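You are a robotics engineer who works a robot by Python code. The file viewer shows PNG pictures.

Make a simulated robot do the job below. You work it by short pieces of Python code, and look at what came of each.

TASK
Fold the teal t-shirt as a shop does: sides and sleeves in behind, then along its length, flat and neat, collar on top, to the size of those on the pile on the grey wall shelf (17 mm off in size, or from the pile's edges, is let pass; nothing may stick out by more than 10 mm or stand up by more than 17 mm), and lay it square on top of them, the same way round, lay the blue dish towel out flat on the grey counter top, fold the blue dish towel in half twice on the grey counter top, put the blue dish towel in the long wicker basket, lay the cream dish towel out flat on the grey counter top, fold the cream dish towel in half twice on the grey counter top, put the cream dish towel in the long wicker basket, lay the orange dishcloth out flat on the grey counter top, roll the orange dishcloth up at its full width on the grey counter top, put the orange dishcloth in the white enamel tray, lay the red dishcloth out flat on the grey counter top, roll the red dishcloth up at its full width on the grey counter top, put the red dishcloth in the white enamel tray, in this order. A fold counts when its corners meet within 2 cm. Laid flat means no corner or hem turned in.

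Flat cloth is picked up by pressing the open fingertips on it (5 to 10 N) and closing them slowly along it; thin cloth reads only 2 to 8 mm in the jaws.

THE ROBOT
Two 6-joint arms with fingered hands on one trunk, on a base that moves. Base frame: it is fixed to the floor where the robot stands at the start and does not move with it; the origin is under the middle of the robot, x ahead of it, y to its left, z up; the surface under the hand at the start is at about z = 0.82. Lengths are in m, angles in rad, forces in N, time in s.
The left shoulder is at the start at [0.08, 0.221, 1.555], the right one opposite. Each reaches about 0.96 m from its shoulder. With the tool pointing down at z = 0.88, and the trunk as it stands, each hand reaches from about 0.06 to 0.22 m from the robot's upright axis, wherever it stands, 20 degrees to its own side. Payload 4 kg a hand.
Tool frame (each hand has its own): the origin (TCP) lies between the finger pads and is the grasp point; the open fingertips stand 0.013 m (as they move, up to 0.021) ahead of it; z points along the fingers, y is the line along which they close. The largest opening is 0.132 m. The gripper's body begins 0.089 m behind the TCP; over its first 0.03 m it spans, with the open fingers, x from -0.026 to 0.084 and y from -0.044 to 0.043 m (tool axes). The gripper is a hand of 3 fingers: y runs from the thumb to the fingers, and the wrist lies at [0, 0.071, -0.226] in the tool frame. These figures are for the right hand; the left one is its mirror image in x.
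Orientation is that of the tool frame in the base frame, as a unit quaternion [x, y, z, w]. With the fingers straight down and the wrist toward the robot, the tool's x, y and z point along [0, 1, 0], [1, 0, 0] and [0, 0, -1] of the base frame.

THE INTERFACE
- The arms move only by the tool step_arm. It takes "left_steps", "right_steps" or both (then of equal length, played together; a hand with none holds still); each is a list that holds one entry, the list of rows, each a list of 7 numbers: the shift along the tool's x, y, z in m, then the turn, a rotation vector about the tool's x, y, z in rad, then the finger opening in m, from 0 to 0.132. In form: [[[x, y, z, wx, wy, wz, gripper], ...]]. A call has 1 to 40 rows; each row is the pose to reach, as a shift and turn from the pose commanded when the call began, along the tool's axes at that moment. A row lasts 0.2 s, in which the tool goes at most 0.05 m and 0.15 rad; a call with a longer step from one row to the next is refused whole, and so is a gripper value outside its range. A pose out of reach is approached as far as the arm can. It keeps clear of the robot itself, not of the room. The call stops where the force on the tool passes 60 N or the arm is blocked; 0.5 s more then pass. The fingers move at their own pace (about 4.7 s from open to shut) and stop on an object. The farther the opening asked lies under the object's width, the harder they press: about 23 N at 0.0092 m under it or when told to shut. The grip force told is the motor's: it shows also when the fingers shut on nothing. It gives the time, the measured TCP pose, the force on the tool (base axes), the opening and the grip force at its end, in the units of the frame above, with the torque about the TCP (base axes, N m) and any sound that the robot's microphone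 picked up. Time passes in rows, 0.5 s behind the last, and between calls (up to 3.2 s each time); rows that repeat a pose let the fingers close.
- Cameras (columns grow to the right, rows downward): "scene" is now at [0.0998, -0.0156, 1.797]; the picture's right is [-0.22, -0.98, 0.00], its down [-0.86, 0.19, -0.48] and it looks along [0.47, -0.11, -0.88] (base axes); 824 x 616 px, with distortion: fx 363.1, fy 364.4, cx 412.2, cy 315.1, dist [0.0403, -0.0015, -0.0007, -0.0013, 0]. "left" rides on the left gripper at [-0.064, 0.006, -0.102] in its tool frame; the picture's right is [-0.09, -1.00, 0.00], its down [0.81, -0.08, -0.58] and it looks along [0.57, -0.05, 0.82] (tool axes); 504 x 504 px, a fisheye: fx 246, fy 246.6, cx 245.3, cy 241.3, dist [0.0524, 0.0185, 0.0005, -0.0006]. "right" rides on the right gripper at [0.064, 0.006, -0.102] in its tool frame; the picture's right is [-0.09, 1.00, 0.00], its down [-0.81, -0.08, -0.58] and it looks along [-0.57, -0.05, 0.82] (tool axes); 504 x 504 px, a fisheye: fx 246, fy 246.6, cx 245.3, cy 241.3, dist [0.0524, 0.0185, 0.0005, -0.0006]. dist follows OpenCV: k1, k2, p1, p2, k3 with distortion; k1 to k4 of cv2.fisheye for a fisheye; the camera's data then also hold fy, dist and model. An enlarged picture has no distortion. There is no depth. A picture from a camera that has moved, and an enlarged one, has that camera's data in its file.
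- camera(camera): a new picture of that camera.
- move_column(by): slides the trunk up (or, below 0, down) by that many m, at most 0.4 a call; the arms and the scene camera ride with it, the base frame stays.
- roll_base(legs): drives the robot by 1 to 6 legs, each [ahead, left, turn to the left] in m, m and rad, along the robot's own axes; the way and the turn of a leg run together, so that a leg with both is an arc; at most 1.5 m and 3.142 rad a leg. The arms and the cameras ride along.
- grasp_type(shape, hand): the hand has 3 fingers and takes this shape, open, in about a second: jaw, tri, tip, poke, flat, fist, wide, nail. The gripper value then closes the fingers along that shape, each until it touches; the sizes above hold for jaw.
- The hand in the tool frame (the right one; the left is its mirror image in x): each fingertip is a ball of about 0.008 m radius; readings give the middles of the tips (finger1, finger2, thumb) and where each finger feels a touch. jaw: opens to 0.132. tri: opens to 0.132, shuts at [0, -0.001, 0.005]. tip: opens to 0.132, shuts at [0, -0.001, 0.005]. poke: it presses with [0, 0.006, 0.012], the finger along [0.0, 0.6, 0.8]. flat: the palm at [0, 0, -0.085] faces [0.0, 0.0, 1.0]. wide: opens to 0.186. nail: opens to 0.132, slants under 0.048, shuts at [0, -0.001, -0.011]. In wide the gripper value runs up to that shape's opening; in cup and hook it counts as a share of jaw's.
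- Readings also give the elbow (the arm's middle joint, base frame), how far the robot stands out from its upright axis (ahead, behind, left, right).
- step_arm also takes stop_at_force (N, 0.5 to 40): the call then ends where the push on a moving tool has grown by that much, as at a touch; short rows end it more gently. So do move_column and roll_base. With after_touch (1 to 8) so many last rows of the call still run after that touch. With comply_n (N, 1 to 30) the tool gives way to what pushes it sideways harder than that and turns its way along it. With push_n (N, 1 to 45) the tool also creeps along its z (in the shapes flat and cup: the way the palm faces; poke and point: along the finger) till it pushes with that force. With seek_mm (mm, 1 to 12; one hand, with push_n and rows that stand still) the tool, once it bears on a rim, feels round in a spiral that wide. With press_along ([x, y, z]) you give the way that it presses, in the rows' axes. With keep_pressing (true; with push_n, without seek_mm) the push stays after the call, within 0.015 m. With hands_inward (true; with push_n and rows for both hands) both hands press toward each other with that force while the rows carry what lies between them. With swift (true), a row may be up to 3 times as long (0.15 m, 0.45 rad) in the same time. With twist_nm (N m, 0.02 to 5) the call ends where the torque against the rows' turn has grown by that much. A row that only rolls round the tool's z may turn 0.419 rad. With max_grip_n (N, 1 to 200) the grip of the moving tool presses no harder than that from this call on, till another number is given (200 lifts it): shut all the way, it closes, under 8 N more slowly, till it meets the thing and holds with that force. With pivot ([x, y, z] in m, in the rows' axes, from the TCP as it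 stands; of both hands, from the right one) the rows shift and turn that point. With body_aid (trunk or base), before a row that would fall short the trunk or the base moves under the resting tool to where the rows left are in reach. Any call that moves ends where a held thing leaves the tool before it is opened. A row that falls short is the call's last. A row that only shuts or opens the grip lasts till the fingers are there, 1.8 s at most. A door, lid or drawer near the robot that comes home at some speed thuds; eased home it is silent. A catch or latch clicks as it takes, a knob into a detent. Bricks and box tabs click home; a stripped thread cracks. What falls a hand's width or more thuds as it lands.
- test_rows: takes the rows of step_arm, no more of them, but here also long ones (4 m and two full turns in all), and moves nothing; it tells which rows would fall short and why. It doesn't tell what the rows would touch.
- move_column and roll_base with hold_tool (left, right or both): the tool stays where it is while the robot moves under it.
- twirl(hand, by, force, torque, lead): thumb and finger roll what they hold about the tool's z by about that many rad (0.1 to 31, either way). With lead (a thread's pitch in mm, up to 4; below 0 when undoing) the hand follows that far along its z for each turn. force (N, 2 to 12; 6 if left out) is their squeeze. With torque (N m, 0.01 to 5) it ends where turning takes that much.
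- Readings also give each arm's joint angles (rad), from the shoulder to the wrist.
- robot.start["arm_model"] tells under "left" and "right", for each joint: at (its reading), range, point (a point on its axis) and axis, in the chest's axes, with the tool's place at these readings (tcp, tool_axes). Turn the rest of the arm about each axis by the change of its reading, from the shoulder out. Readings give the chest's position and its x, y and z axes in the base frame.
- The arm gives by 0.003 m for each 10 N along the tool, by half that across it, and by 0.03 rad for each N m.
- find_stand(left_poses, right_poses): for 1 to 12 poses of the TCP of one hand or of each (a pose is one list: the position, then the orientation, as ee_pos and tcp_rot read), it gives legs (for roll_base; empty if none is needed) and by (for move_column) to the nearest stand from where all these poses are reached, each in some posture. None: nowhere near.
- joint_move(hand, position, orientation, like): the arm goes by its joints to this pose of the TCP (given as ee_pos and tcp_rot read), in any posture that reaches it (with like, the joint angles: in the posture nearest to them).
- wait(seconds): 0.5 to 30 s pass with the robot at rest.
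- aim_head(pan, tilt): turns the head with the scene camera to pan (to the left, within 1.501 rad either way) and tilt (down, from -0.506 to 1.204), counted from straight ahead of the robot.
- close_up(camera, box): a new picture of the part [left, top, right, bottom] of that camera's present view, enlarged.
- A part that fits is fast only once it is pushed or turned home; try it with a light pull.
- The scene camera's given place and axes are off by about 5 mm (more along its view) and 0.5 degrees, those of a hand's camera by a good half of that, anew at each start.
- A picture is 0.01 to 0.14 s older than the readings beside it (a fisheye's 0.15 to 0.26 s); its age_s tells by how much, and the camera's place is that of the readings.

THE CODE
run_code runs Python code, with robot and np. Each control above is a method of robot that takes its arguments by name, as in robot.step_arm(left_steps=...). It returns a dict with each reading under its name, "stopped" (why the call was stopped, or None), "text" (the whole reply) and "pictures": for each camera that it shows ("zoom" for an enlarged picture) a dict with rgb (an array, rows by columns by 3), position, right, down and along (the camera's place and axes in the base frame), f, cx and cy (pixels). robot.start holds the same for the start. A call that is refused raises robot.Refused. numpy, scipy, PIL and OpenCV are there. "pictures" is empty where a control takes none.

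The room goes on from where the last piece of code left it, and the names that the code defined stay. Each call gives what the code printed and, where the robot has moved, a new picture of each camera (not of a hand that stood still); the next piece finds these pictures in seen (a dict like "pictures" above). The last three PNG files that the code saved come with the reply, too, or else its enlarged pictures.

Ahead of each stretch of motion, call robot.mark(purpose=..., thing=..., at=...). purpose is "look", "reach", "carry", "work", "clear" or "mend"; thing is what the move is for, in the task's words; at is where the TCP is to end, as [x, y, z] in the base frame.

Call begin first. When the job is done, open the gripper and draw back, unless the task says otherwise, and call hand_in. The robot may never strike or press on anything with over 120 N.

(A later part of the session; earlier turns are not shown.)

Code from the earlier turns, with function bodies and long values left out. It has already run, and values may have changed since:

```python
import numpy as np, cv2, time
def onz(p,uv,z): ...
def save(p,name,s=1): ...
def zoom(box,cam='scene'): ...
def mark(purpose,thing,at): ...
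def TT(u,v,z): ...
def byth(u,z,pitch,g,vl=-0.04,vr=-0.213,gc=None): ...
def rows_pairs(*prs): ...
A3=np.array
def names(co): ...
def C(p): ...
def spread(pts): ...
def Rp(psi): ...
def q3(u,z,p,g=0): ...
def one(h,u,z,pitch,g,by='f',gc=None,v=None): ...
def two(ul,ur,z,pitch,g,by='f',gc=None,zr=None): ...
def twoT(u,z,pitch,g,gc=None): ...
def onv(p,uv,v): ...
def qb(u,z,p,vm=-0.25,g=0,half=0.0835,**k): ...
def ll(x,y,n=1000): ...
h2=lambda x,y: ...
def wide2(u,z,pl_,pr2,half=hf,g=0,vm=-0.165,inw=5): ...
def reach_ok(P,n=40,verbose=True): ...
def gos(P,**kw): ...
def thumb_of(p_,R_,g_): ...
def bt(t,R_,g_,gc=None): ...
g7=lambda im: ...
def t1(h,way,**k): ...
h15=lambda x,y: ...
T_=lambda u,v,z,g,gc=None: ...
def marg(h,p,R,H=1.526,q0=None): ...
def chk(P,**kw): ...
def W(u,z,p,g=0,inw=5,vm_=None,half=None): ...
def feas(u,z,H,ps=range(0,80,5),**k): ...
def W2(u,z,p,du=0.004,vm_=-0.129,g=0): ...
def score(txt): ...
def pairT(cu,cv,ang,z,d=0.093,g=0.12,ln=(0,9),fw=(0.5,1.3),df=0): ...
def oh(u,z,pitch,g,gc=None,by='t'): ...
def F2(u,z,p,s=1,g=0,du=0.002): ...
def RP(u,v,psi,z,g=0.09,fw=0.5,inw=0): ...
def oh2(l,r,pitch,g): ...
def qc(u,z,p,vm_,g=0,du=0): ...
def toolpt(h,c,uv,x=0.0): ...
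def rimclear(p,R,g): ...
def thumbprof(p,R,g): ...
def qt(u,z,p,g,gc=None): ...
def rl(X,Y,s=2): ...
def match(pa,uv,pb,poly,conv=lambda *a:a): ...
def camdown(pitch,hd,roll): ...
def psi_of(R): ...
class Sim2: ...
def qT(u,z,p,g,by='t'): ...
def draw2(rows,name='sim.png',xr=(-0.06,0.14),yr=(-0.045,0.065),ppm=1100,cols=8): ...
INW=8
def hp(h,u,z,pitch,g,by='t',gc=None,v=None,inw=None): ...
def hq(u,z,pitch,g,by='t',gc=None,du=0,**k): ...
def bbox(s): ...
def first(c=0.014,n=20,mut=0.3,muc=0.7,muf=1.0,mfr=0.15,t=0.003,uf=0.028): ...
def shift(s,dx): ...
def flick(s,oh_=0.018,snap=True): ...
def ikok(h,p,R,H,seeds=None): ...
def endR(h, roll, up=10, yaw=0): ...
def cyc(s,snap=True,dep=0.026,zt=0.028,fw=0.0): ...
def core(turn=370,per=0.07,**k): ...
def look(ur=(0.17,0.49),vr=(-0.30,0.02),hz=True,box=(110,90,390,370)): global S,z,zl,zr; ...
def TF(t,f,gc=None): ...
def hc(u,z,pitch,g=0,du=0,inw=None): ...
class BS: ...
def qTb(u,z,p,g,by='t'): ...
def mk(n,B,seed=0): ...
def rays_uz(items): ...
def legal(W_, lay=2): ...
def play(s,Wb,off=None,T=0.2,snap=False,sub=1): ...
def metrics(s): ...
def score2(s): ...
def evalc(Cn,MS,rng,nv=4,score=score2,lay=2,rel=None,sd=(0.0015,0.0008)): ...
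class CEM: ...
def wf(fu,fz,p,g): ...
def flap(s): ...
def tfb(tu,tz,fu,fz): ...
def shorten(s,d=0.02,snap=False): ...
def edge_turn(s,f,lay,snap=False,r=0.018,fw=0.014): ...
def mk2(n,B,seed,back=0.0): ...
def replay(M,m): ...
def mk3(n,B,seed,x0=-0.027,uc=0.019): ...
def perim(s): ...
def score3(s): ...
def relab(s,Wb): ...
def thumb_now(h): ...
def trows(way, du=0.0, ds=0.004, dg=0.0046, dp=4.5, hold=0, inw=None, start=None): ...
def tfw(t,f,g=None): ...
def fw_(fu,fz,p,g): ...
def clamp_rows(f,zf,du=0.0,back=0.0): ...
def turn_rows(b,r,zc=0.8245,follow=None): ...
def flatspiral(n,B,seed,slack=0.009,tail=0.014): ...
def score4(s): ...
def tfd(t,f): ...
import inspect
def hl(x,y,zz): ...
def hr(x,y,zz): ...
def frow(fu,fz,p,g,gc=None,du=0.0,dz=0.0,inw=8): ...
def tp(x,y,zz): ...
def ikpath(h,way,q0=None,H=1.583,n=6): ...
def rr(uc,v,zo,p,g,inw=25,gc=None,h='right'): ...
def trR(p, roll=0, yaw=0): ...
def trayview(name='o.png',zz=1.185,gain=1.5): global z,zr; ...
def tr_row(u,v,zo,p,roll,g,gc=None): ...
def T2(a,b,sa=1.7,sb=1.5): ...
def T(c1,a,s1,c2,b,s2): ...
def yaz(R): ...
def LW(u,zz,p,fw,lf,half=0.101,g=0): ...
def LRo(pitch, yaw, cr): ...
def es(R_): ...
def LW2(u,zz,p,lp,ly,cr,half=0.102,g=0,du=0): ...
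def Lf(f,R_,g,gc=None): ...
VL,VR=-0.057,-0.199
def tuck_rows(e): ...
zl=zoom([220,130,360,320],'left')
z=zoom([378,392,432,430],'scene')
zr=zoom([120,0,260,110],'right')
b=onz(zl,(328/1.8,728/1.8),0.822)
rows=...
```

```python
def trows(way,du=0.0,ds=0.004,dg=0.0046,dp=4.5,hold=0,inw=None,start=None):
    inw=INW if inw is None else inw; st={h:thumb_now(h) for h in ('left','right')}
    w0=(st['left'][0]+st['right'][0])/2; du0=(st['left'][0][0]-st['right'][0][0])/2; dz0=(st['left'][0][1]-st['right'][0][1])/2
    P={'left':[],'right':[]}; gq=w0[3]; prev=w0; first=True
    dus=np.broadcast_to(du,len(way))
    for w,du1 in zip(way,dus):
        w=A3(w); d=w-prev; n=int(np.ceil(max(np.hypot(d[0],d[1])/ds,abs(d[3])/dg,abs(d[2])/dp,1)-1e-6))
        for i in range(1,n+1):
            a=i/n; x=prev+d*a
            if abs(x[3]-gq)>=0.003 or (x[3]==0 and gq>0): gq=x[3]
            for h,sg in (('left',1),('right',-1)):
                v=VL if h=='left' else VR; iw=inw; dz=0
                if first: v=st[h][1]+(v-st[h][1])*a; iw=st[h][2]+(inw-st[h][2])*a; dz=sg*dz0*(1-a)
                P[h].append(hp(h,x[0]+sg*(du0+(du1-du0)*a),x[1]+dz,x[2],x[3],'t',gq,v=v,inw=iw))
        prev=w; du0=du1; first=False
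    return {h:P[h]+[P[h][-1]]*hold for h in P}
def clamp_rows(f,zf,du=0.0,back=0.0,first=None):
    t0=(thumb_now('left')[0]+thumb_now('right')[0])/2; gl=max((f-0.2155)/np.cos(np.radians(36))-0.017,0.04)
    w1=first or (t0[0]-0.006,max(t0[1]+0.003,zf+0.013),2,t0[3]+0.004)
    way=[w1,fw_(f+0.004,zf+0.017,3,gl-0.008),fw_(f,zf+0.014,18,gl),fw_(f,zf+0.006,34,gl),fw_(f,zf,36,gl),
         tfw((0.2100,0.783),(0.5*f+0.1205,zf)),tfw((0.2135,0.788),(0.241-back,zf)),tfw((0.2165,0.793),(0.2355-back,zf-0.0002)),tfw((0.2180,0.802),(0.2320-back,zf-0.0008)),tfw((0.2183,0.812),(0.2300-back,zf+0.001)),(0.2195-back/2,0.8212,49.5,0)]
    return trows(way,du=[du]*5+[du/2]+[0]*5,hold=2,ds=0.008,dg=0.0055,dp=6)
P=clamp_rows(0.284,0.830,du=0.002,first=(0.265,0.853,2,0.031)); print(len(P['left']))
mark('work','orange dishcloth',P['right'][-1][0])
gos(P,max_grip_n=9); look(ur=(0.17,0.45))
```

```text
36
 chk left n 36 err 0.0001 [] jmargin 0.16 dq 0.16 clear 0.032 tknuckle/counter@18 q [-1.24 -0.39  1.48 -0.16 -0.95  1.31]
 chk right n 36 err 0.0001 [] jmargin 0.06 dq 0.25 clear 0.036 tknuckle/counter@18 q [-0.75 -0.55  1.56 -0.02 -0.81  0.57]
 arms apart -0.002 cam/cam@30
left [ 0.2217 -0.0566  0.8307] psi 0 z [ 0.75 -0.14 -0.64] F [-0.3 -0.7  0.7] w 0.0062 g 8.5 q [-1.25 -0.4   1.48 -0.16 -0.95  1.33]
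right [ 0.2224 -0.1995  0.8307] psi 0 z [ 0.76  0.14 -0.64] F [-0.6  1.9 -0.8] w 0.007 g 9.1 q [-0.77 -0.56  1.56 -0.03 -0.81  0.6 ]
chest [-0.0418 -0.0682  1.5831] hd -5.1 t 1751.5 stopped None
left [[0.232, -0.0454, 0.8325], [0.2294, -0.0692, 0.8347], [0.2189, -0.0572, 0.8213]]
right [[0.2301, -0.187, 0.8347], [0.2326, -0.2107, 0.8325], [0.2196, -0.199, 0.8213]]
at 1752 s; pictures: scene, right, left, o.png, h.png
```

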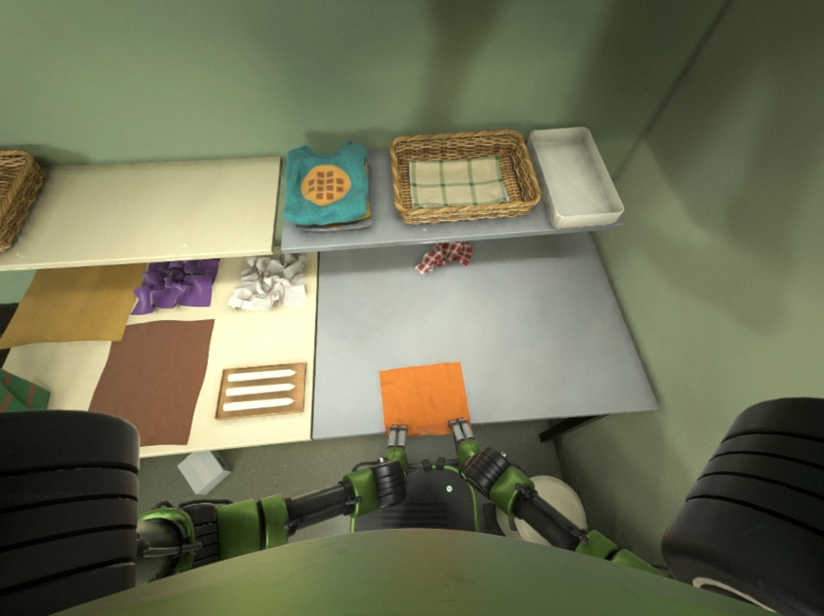

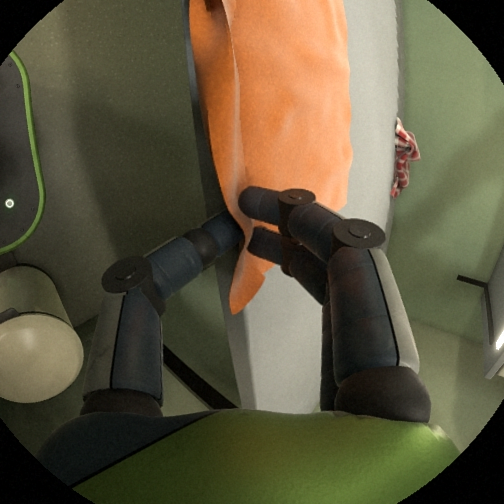

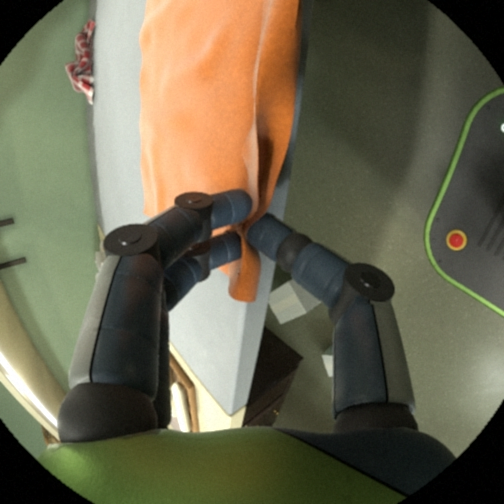

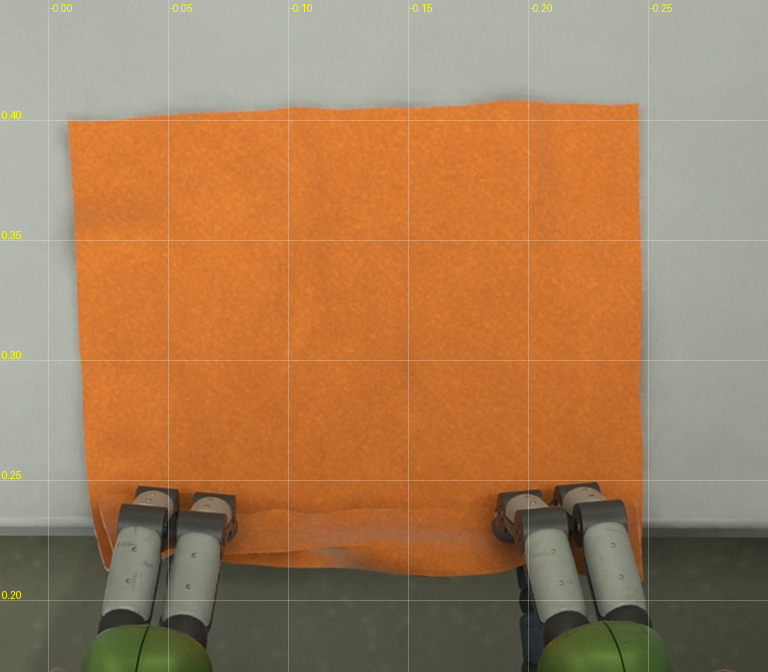

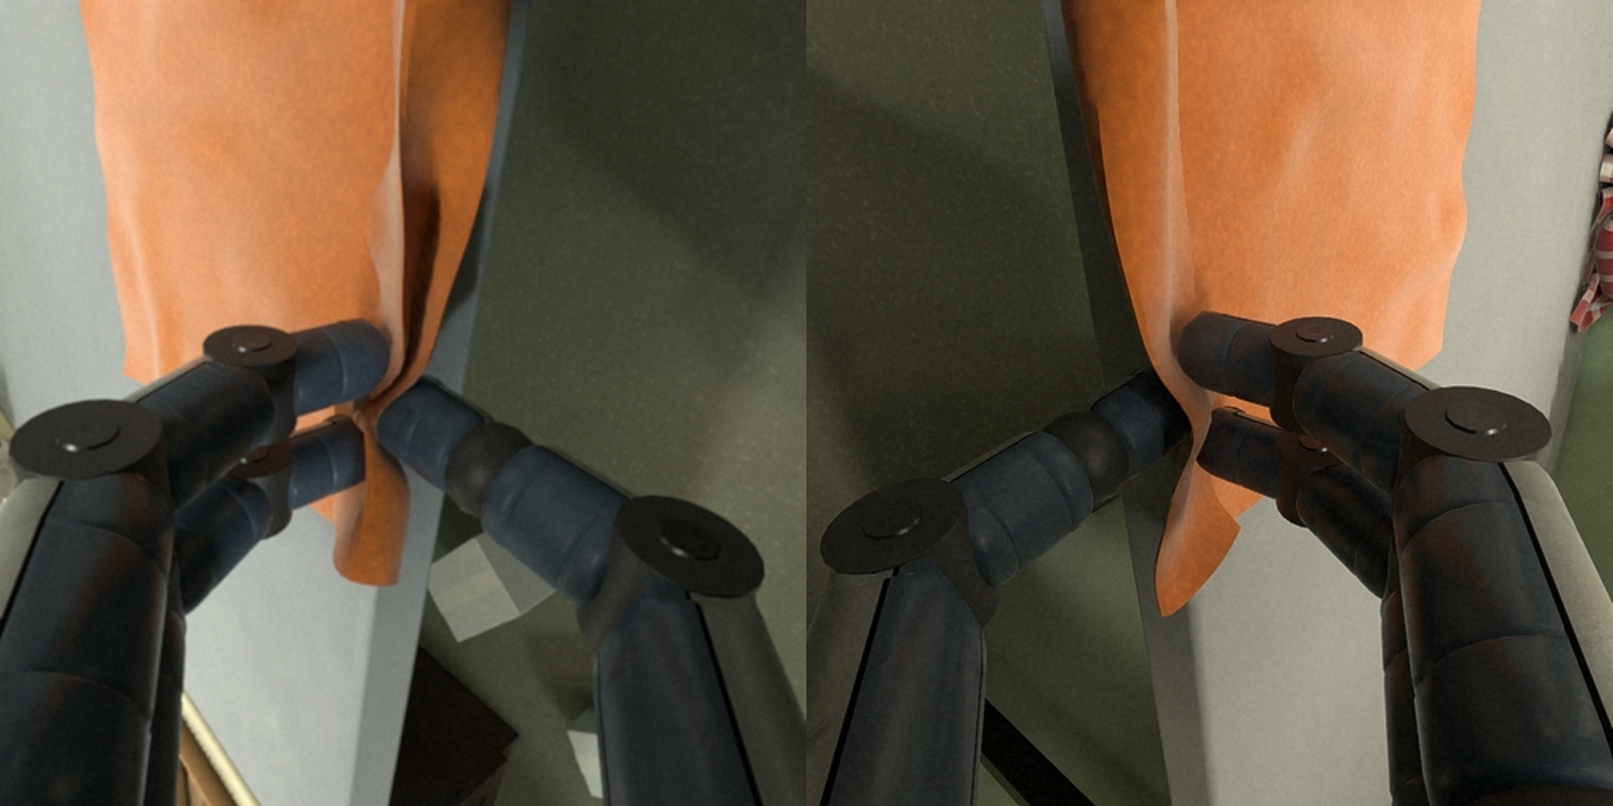

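```python
def skew(P,du):
    n=len(P['left'])
    return {h:[(p+A3([s*du*min((i+1)/8,1),0,0]),R,g) for i,(p,R,g) in enumerate(P[h])] for h,s in (('left',1),('right',-1))}
P=skew(turn_rows(0.243,0.021,follow=[(0.008,0.8365)]),-0.0012)
gos(P,max_grip_n=9); look(ur=(0.19,0.43))
```

```text
[[0.2193, 0.8347, 35.0, 0.0], [0.2267, 0.8423, 18.0, 0.0], [0.2345, 0.8449, 4.0, 0.0], [0.2425, 0.8432, 1.0, 0.0], [0.2481, 0.8391, 0.5, 0.0], [0.2491, 0.8391, 1.0, 0.014], [0.2521, 0.8401, 2.0, 0.03], [0.2561, 0.8365, 2.0, 0.03]]
 chk left n 21 err 0.0001 [] jmargin 0.21 dq 0.17 clear 0.035 tknuckle/counter@20 q [-0.45 -0.05  1.31  0.43 -1.79  0.46]
 chk right n 21 err 0.0001 [] jmargin 0.08 dq 0.16 clear 0.035 tknuckle/counter@20 q [-0.28 -0.05  1.31  0.24 -1.9   0.14]
 arms apart -0.002 cam/cam@0
left [ 0.2796 -0.0563  0.8412] psi -0 z [ 0.03 -0.15 -0.99] F [-0.5 -1.5 -0.2] w 0.0278 g 0.0 q [-0.44 -0.06  1.32  0.44 -1.79  0.46]
right [ 0.2816 -0.2001  0.841 ] psi 0 z [ 0.04  0.14 -0.99] F [0.9 1.  0.4] w 0.0286 g 0.1 q [-0.28 -0.06  1.32  0.24 -1.9   0.14]
chest [-0.0398 -0.068   1.5831] hd -5.1 t 1756.8 stopped None
left [[0.3027, -0.0452, 0.8351], [0.3026, -0.0689, 0.8386], [0.2557, -0.0569, 0.8366]]
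right [[0.3047, -0.1875, 0.8386], [0.3048, -0.2112, 0.8352], [0.2578, -0.1995, 0.8362]]
at 1757 s; pictures: scene, right, left, o.png, h.png
```

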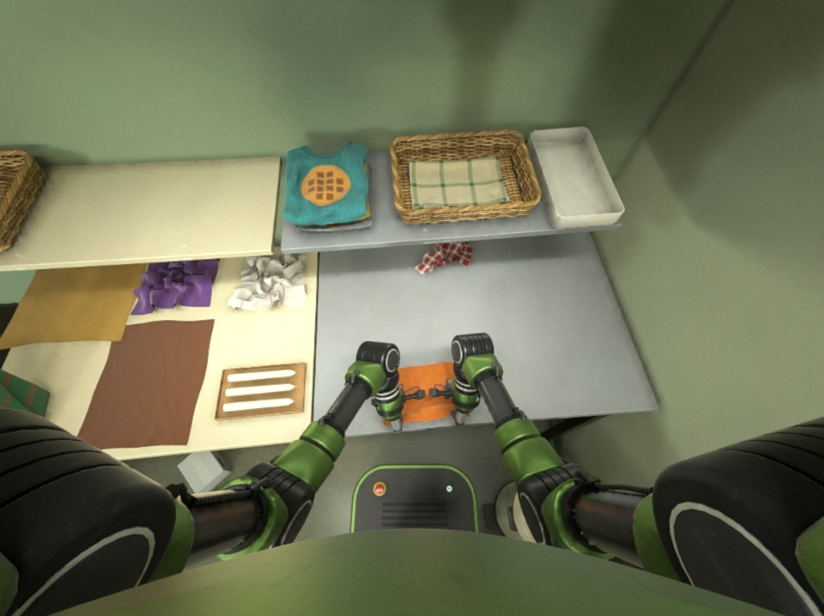

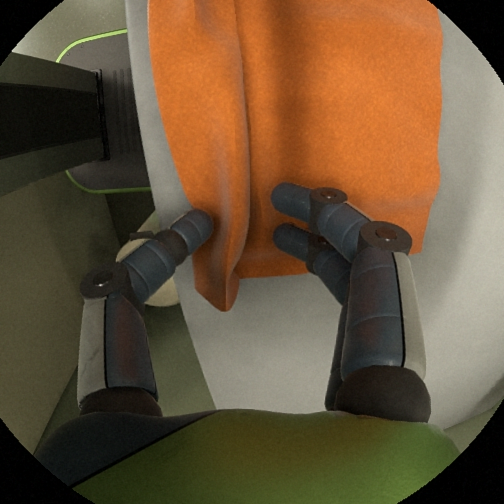

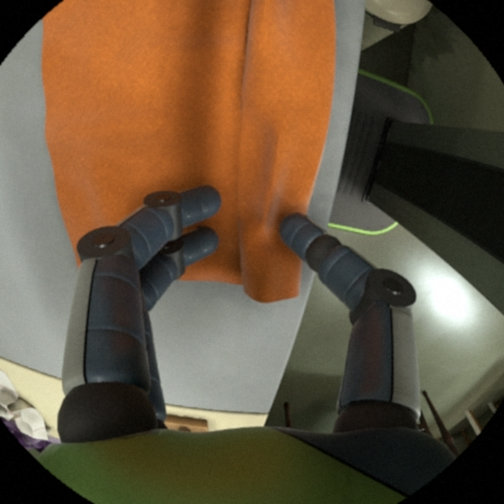

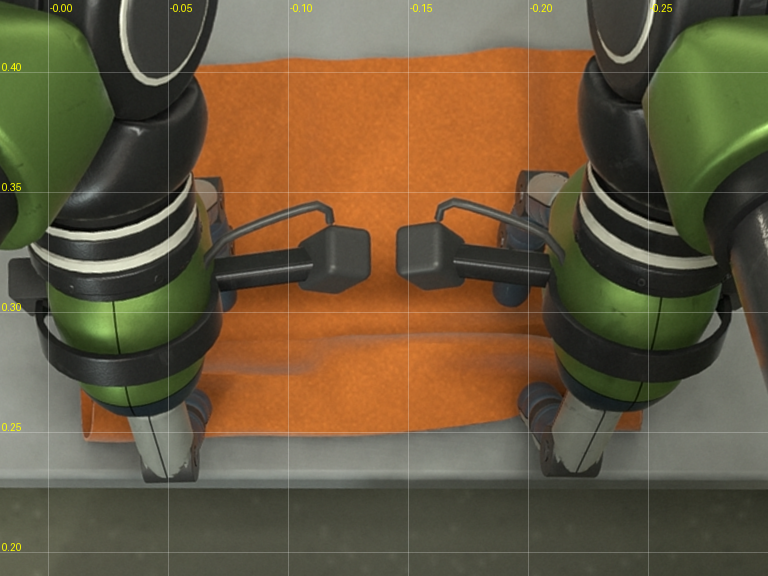

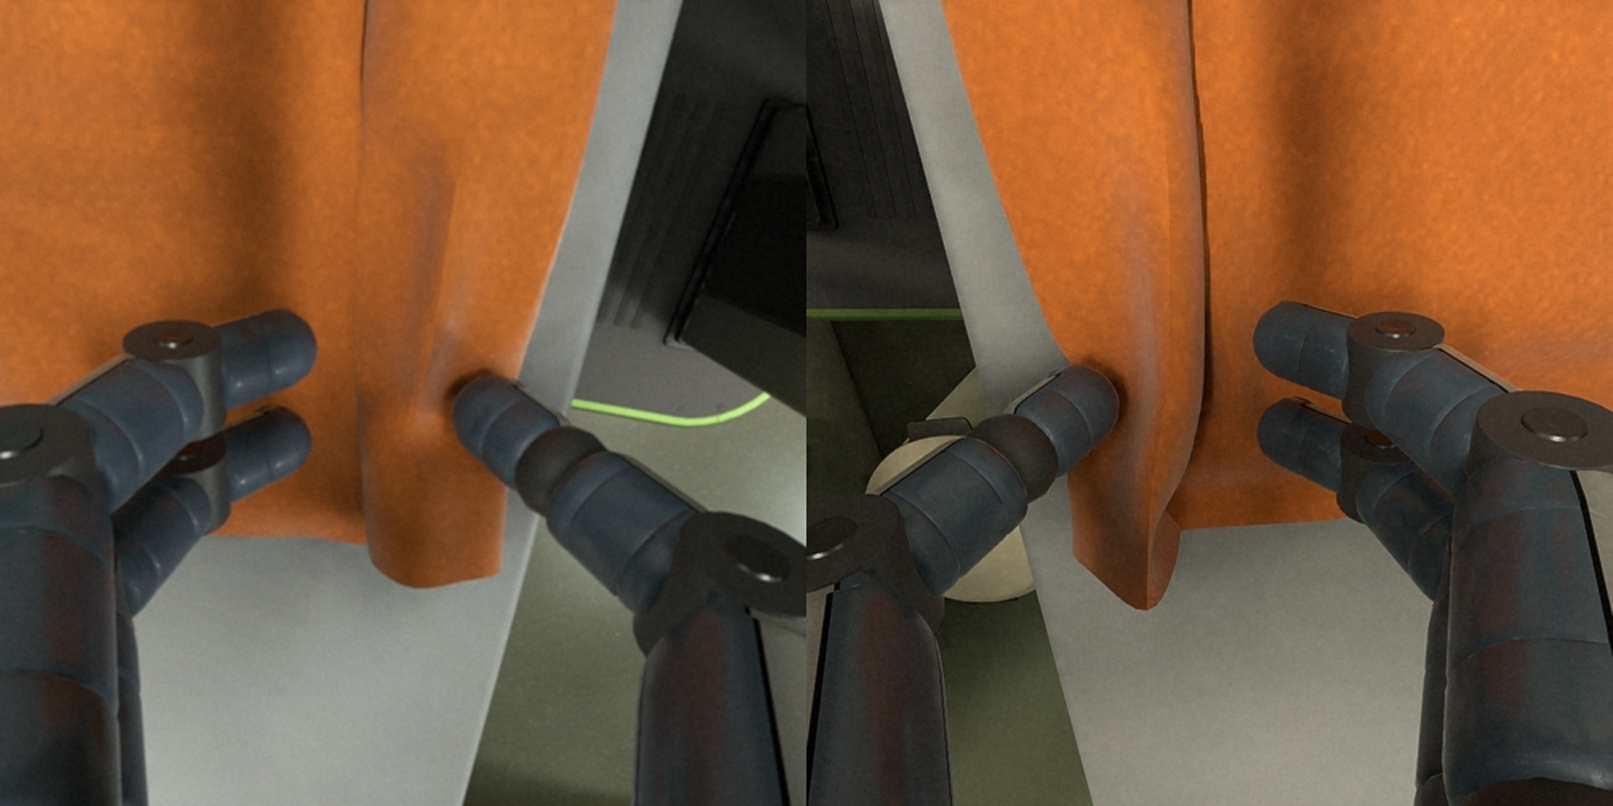

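```python
P=trows([(0.260,0.841,2,0.03),(0.268,0.842,2,0.03),(0.275,0.8395,2,0.03),(0.277,0.837,2,0.03)],du=-0.002,ds=0.005)
gos(P); look(ur=(0.19,0.43))
```

```text
chk left n 7 err 0.0000 [] jmargin 0.20 dq 0.02 clear 0.035 tknuckle/counter@6 q [-0.42 -0.01  1.26  0.42 -1.8   0.44]
 chk right n 7 err 0.0000 [] jmargin 0.09 dq 0.02 clear 0.035 tknuckle/counter@6 q [-0.27  0.01  1.25  0.23 -1.9   0.13]
 arms apart -0.002 cam/cam@1
left [ 0.2986 -0.0565  0.8416] psi 0 z [ 0.04 -0.14 -0.99] F [-0.5 -1.1 -0.4] w 0.0278 g 0.0 q [-0.42 -0.02  1.28  0.41 -1.79  0.44]
right [ 0.3031 -0.1994  0.8417] psi -0 z [ 0.03  0.14 -0.99] F [0.4 1.1 0.7] w 0.0286 g 0.0 q [-0.27  0.    1.26  0.23 -1.9   0.13]
chest [-0.0395 -0.068   1.5831] hd -5.1 t 1758.7 stopped None
left [[0.3219, -0.0453, 0.8359], [0.3218, -0.069, 0.8393], [0.2748, -0.0571, 0.8367]]
right [[0.3262, -0.1869, 0.8392], [0.3263, -0.2106, 0.8359], [0.2793, -0.1989, 0.8369]]
at 1759 s; pictures: scene, right, left, o.png, h.png
```

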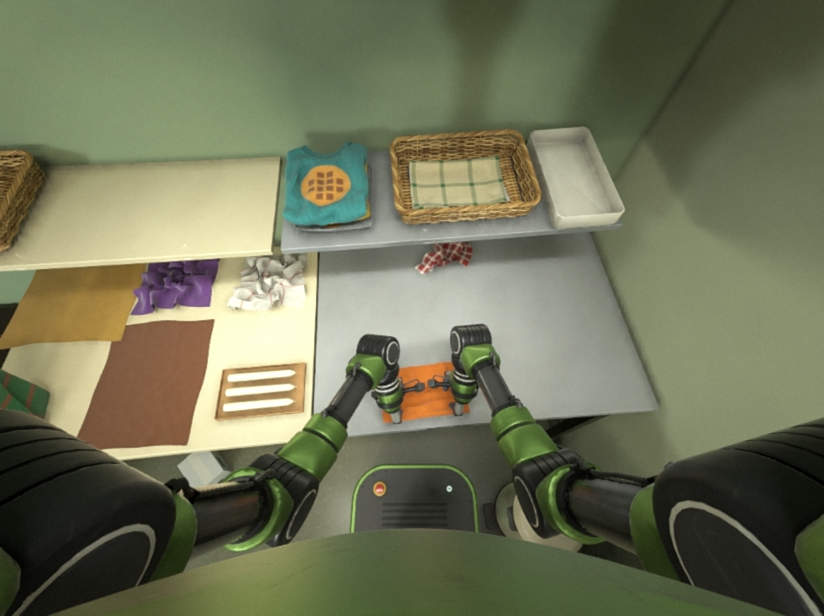

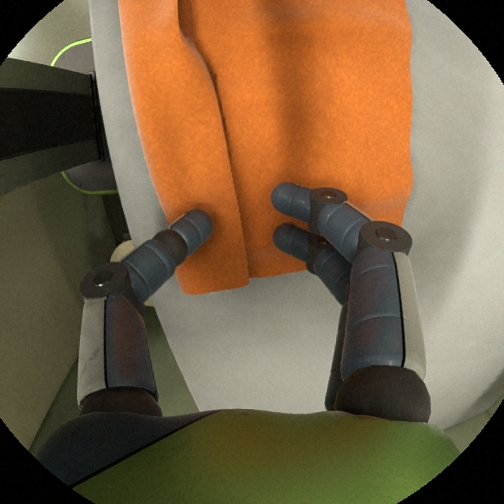

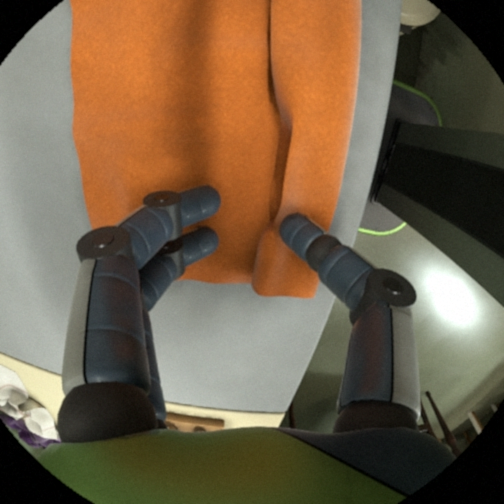

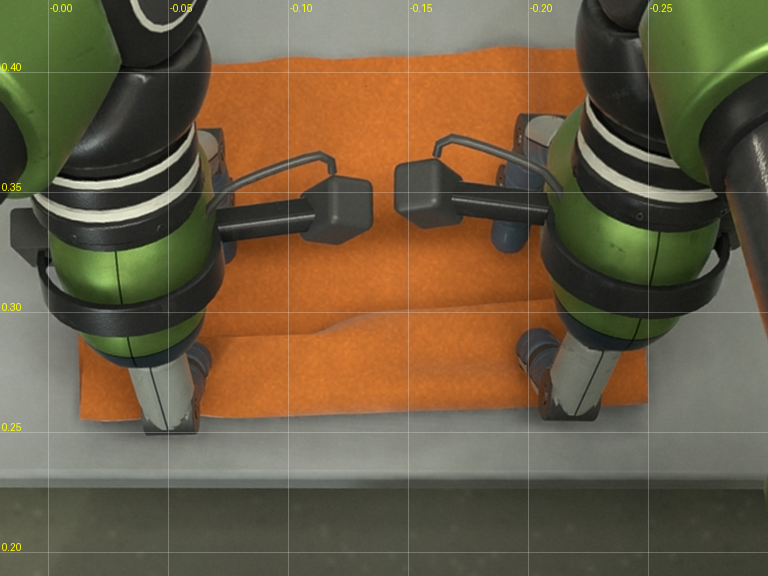

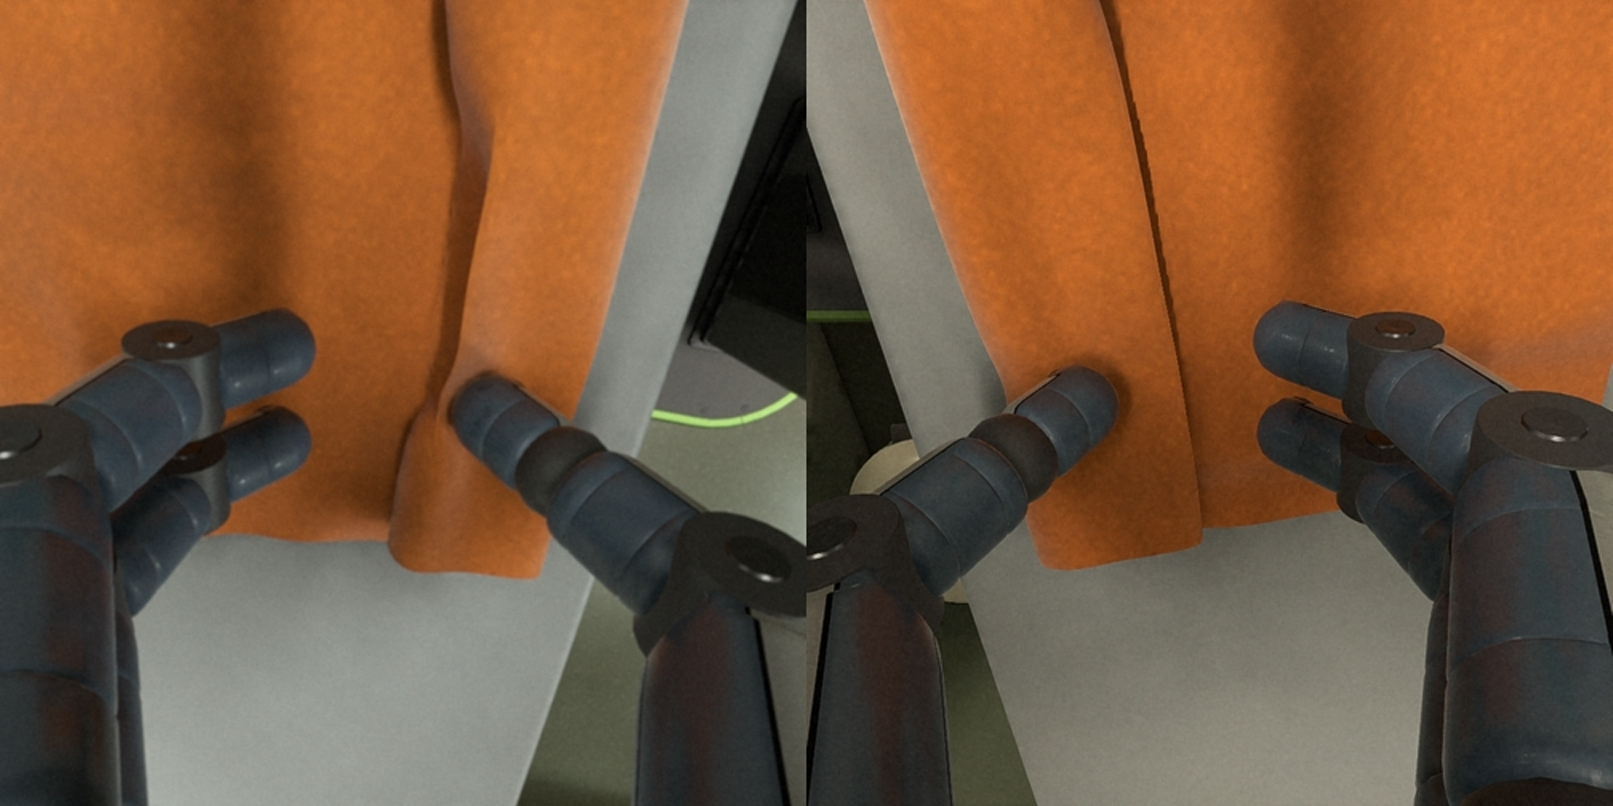

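```python
P=clamp_rows(0.2805,0.8312,du=-0.0028,first=(0.270,0.847,2,0.032)); print(len(P['left']))
gos(P,max_grip_n=9); look(ur=(0.17,0.41))
```

```text
36
 chk left n 36 err 0.0001 [] jmargin 0.18 dq 0.18 clear 0.037 tknuckle/counter@19 q [-1.24 -0.39  1.48 -0.16 -0.95  1.31]
 chk right n 36 err 0.0001 [] jmargin 0.08 dq 0.31 clear 0.032 tknuckle/counter@19 q [-0.75 -0.56  1.56 -0.02 -0.81  0.57]
 arms apart -0.002 cam/cam@30
left [ 0.222  -0.0563  0.8309] psi -0 z [ 0.75 -0.14 -0.64] F [-0.2 -0.8  0.2] w 0.0034 g 8.9 q [-1.25 -0.4   1.48 -0.16 -0.96  1.32]
right [ 0.2215 -0.199   0.8311] psi 0 z [ 0.75  0.14 -0.64] F [-0.3  1.4 -0.7] w 0.0045 g 9.6 q [-0.77 -0.56  1.57 -0.02 -0.82  0.59]
chest [-0.0418 -0.068   1.5831] hd -5.1 t 1766.3 stopped None
left [[0.2322, -0.0451, 0.8327], [0.2296, -0.0689, 0.8348], [0.2191, -0.0568, 0.8215]]
right [[0.2292, -0.1864, 0.8351], [0.2318, -0.2101, 0.8328], [0.2187, -0.1984, 0.8217]]
at 1766 s; pictures: scene, right, left, o.png, h.png
```

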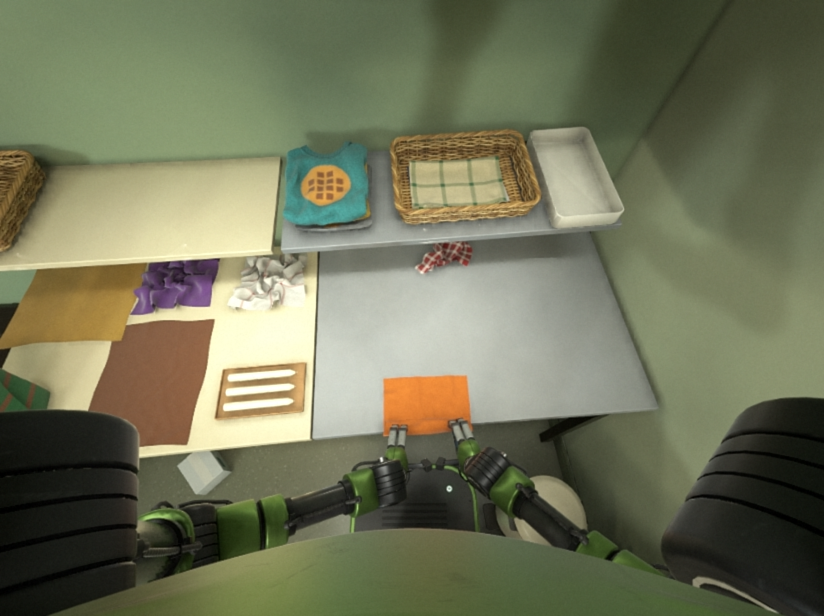

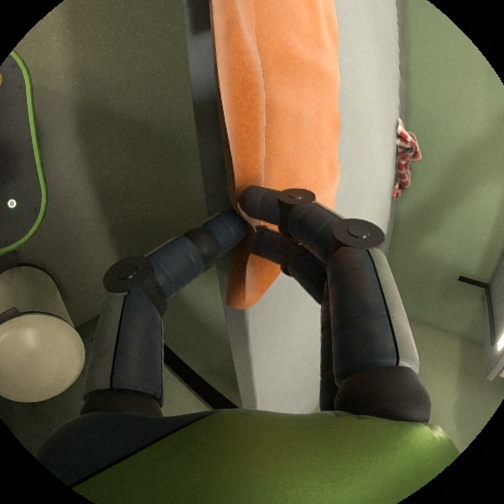

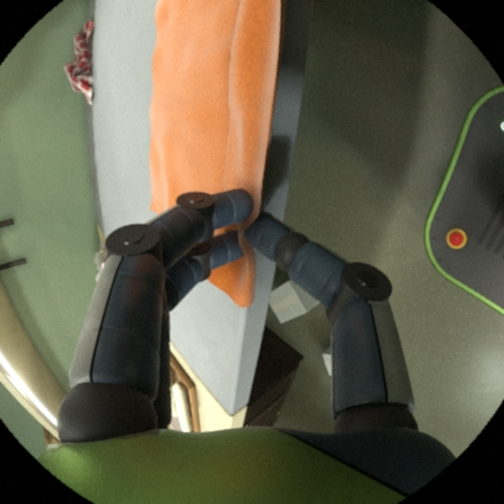

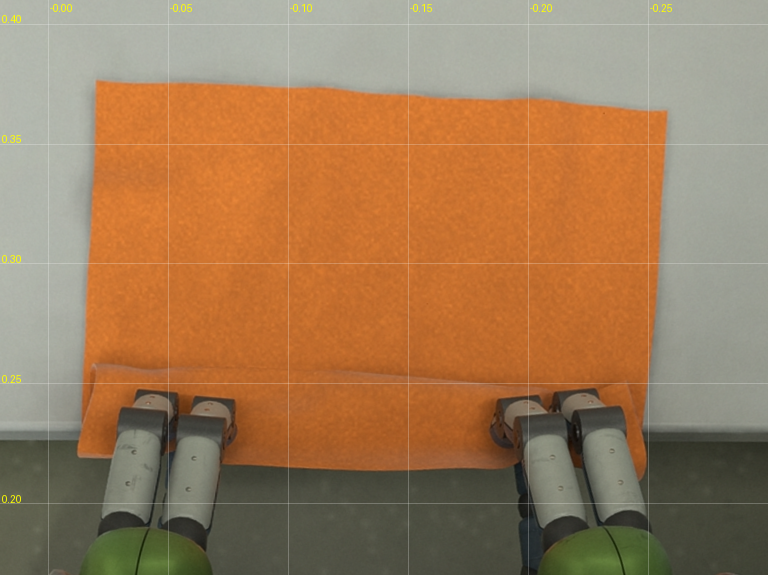

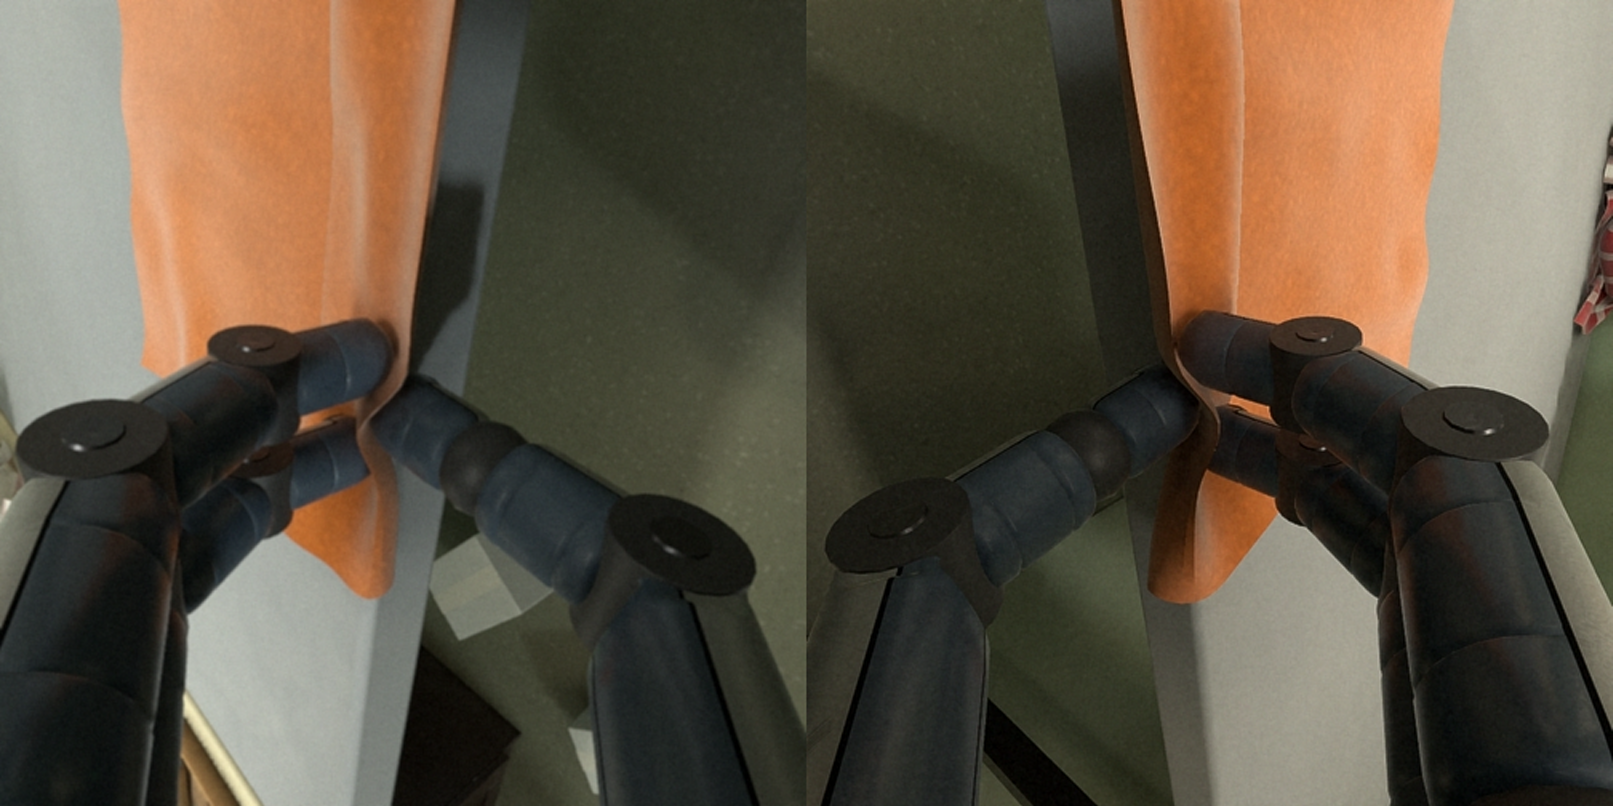

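```python
def skew(P,du,n=14):
    return {h:[(p+A3([s*du*min((i+1)/n,1),0,0]),R,g) for i,(p,R,g) in enumerate(P[h])] for h,s in (('left',1),('right',-1))}
P=skew(turn_rows(0.247,0.0235,follow=[(0.011,0.843),(0.020,0.8445),(0.027,0.843)]),0.0045)
gos(P,max_grip_n=9); look(ur=(0.19,0.41))
```

```text
[[0.2215, 0.8364, 35.0, 0.0], [0.2297, 0.8446, 18.0, 0.0], [0.2385, 0.8474, 4.0, 0.0], [0.2475, 0.8455, 1.0, 0.0], [0.2538, 0.8409, 0.5, 0.0], [0.2548, 0.8409, 1.0, 0.014], [0.2578, 0.8419, 2.0, 0.03], [0.2648, 0.843, 2.0, 0.03], [0.2738, 0.8445, 2.0, 0.03], [0.2808, 0.843, 2.0, 0.03]]
 chk left n 25 err 0.0001 [] jmargin 0.19 dq 0.18 clear 0.039 fknuckle/counter@13 q [-0.4   0.02  1.26  0.41 -1.82  0.43]
 chk right n 25 err 0.0001 [] jmargin 0.07 dq 0.16 clear 0.039 fknuckle/counter@13 q [-0.27 -0.    1.28  0.23 -1.91  0.13]
 arms apart -0.002 cam/cam@0
left [ 0.3099 -0.0563  0.8478] psi 0 z [ 0.03 -0.14 -0.99] F [-0.5 -1.3 -0.2] w 0.0298 g 0.1 q [-0.4   0.01  1.27  0.41 -1.82  0.43]
right [ 0.3006 -0.2002  0.8479] psi -0 z [ 0.03  0.14 -0.99] F [0.8 0.9 1.1] w 0.0301 g 0.1 q [-0.27 -0.01  1.3   0.23 -1.92  0.14]
chest [-0.0398 -0.068   1.5831] hd -5.1 t 1772.3 stopped None
left [[0.3331, -0.0451, 0.8419], [0.333, -0.0688, 0.8453], [0.286, -0.0568, 0.8431]]
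right [[0.3237, -0.1877, 0.8453], [0.3238, -0.2115, 0.8421], [0.2767, -0.1997, 0.8432]]
at 1772 s; pictures: scene, right, left, o.png, h.png
```

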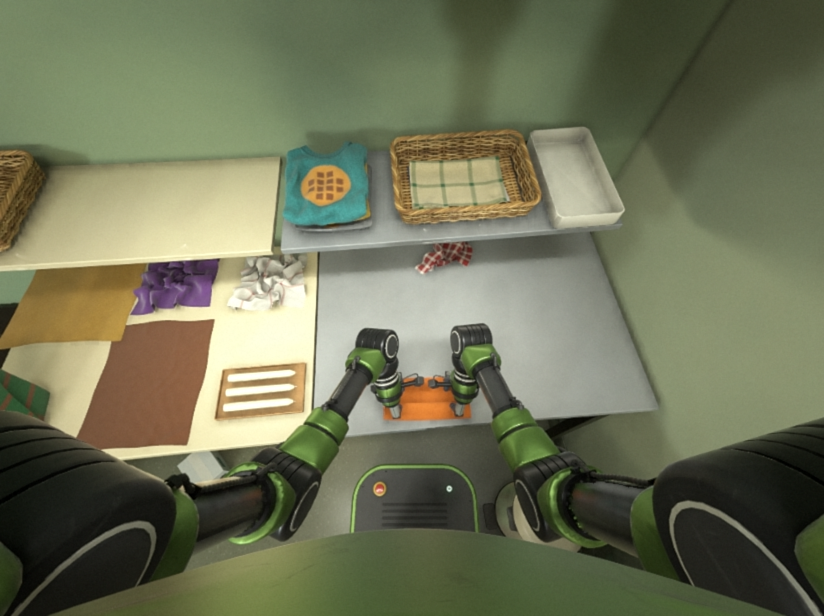

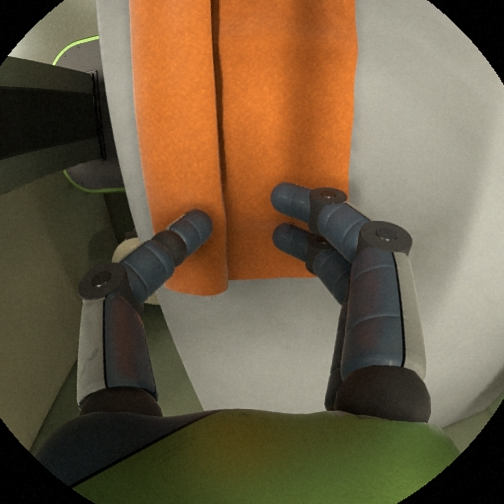

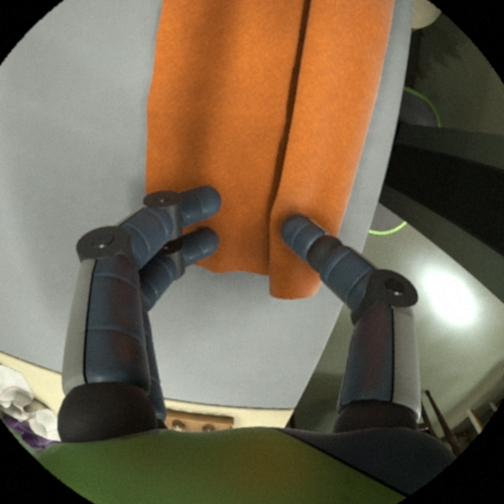

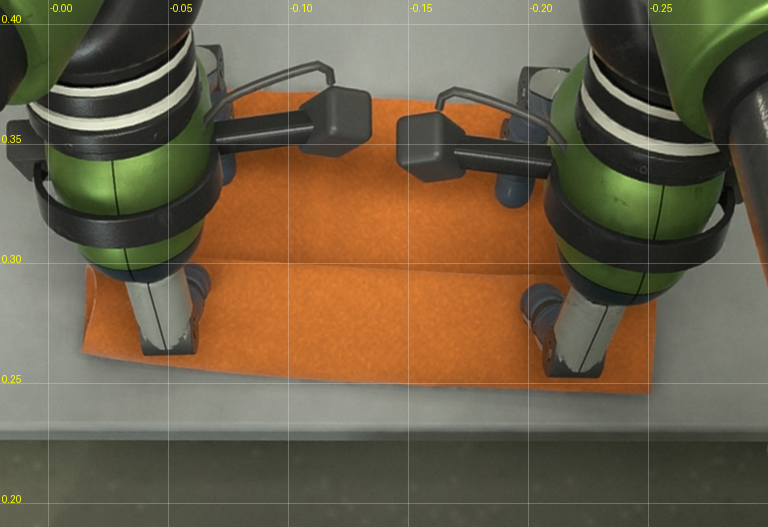

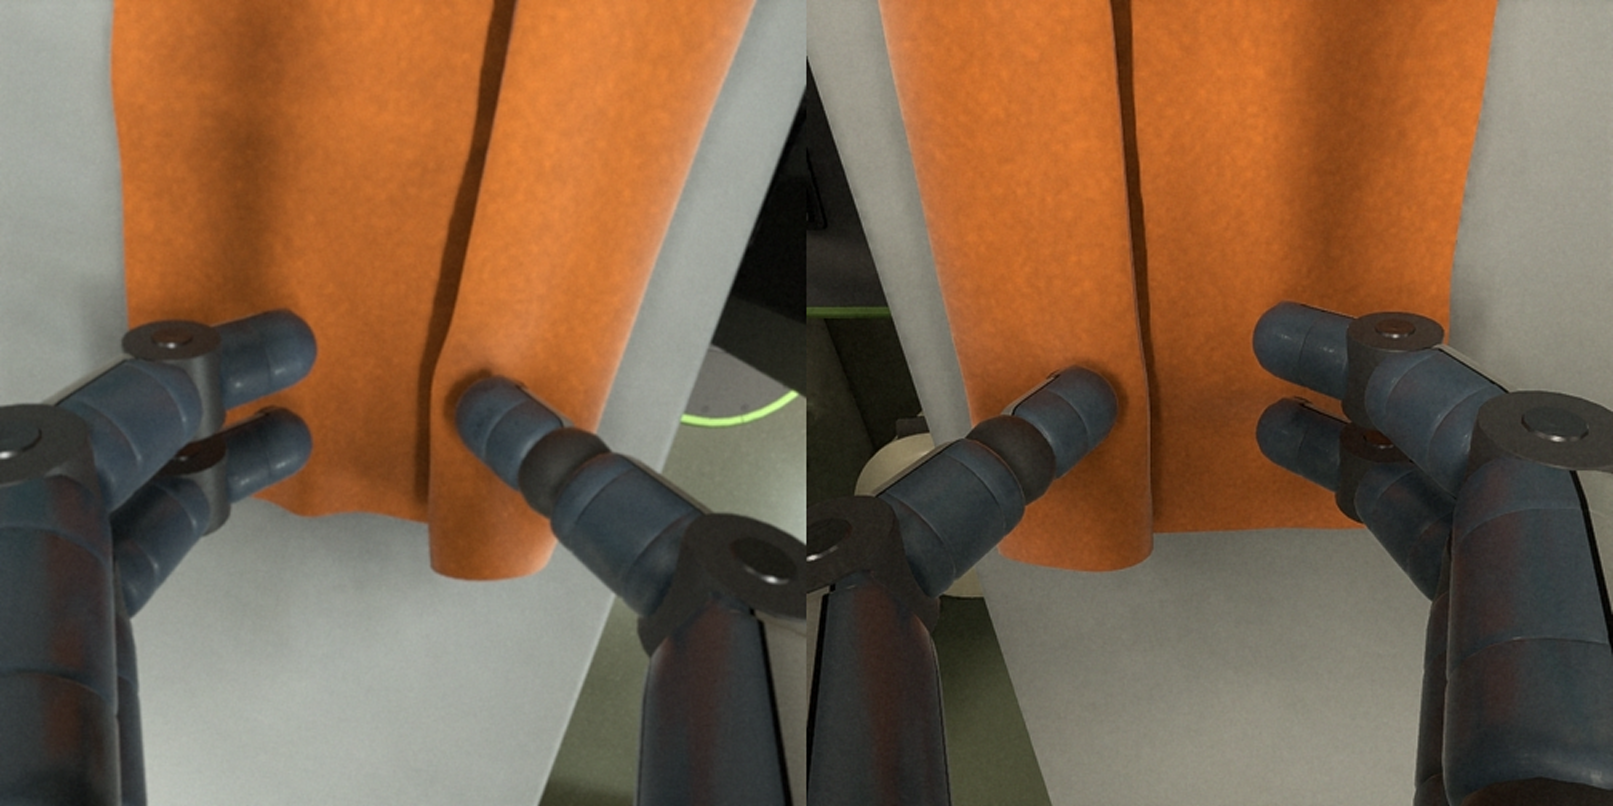

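```python
P=clamp_rows(0.2745,0.8313,du=0.005,first=(0.271,0.850,2,0.033)); print(len(P['left']))
gos(P,max_grip_n=9); look(ur=(0.17,0.38))
```

```text
35
 chk left n 35 err 0.0001 [] jmargin 0.17 dq 0.19 clear 0.031 tknuckle/counter@18 q [-1.24 -0.39  1.48 -0.16 -0.95  1.31]
 chk right n 35 err 0.0001 [] jmargin 0.07 dq 0.32 clear 0.038 tknuckle/counter@28 q [-0.75 -0.56  1.56 -0.02 -0.81  0.57]
 arms apart -0.002 cam/cam@29
left [ 0.2223 -0.0569  0.8299] psi -0 z [ 0.76 -0.14 -0.64] F [-0.9 -0.7  0.8] w 0.0045 g 8.8 q [-1.25 -0.39  1.48 -0.17 -0.95  1.33]
right [ 0.222  -0.1985  0.8314] psi -0 z [ 0.76  0.14 -0.64] F [-0.6  1.1  1.3] w 0.0 g 7.0 q [-0.77 -0.56  1.56 -0.02 -0.8   0.59]
chest [-0.0422 -0.068   1.5833] hd -5.1 t 1780.8 stopped None
left [[0.2325, -0.0457, 0.8318], [0.2299, -0.0695, 0.8338], [0.2195, -0.0574, 0.8205]]
right [[0.2296, -0.1859, 0.8355], [0.2322, -0.2096, 0.8332], [0.2192, -0.1979, 0.822]]
at 1781 s; pictures: scene, right, left, o.png, h.png
```

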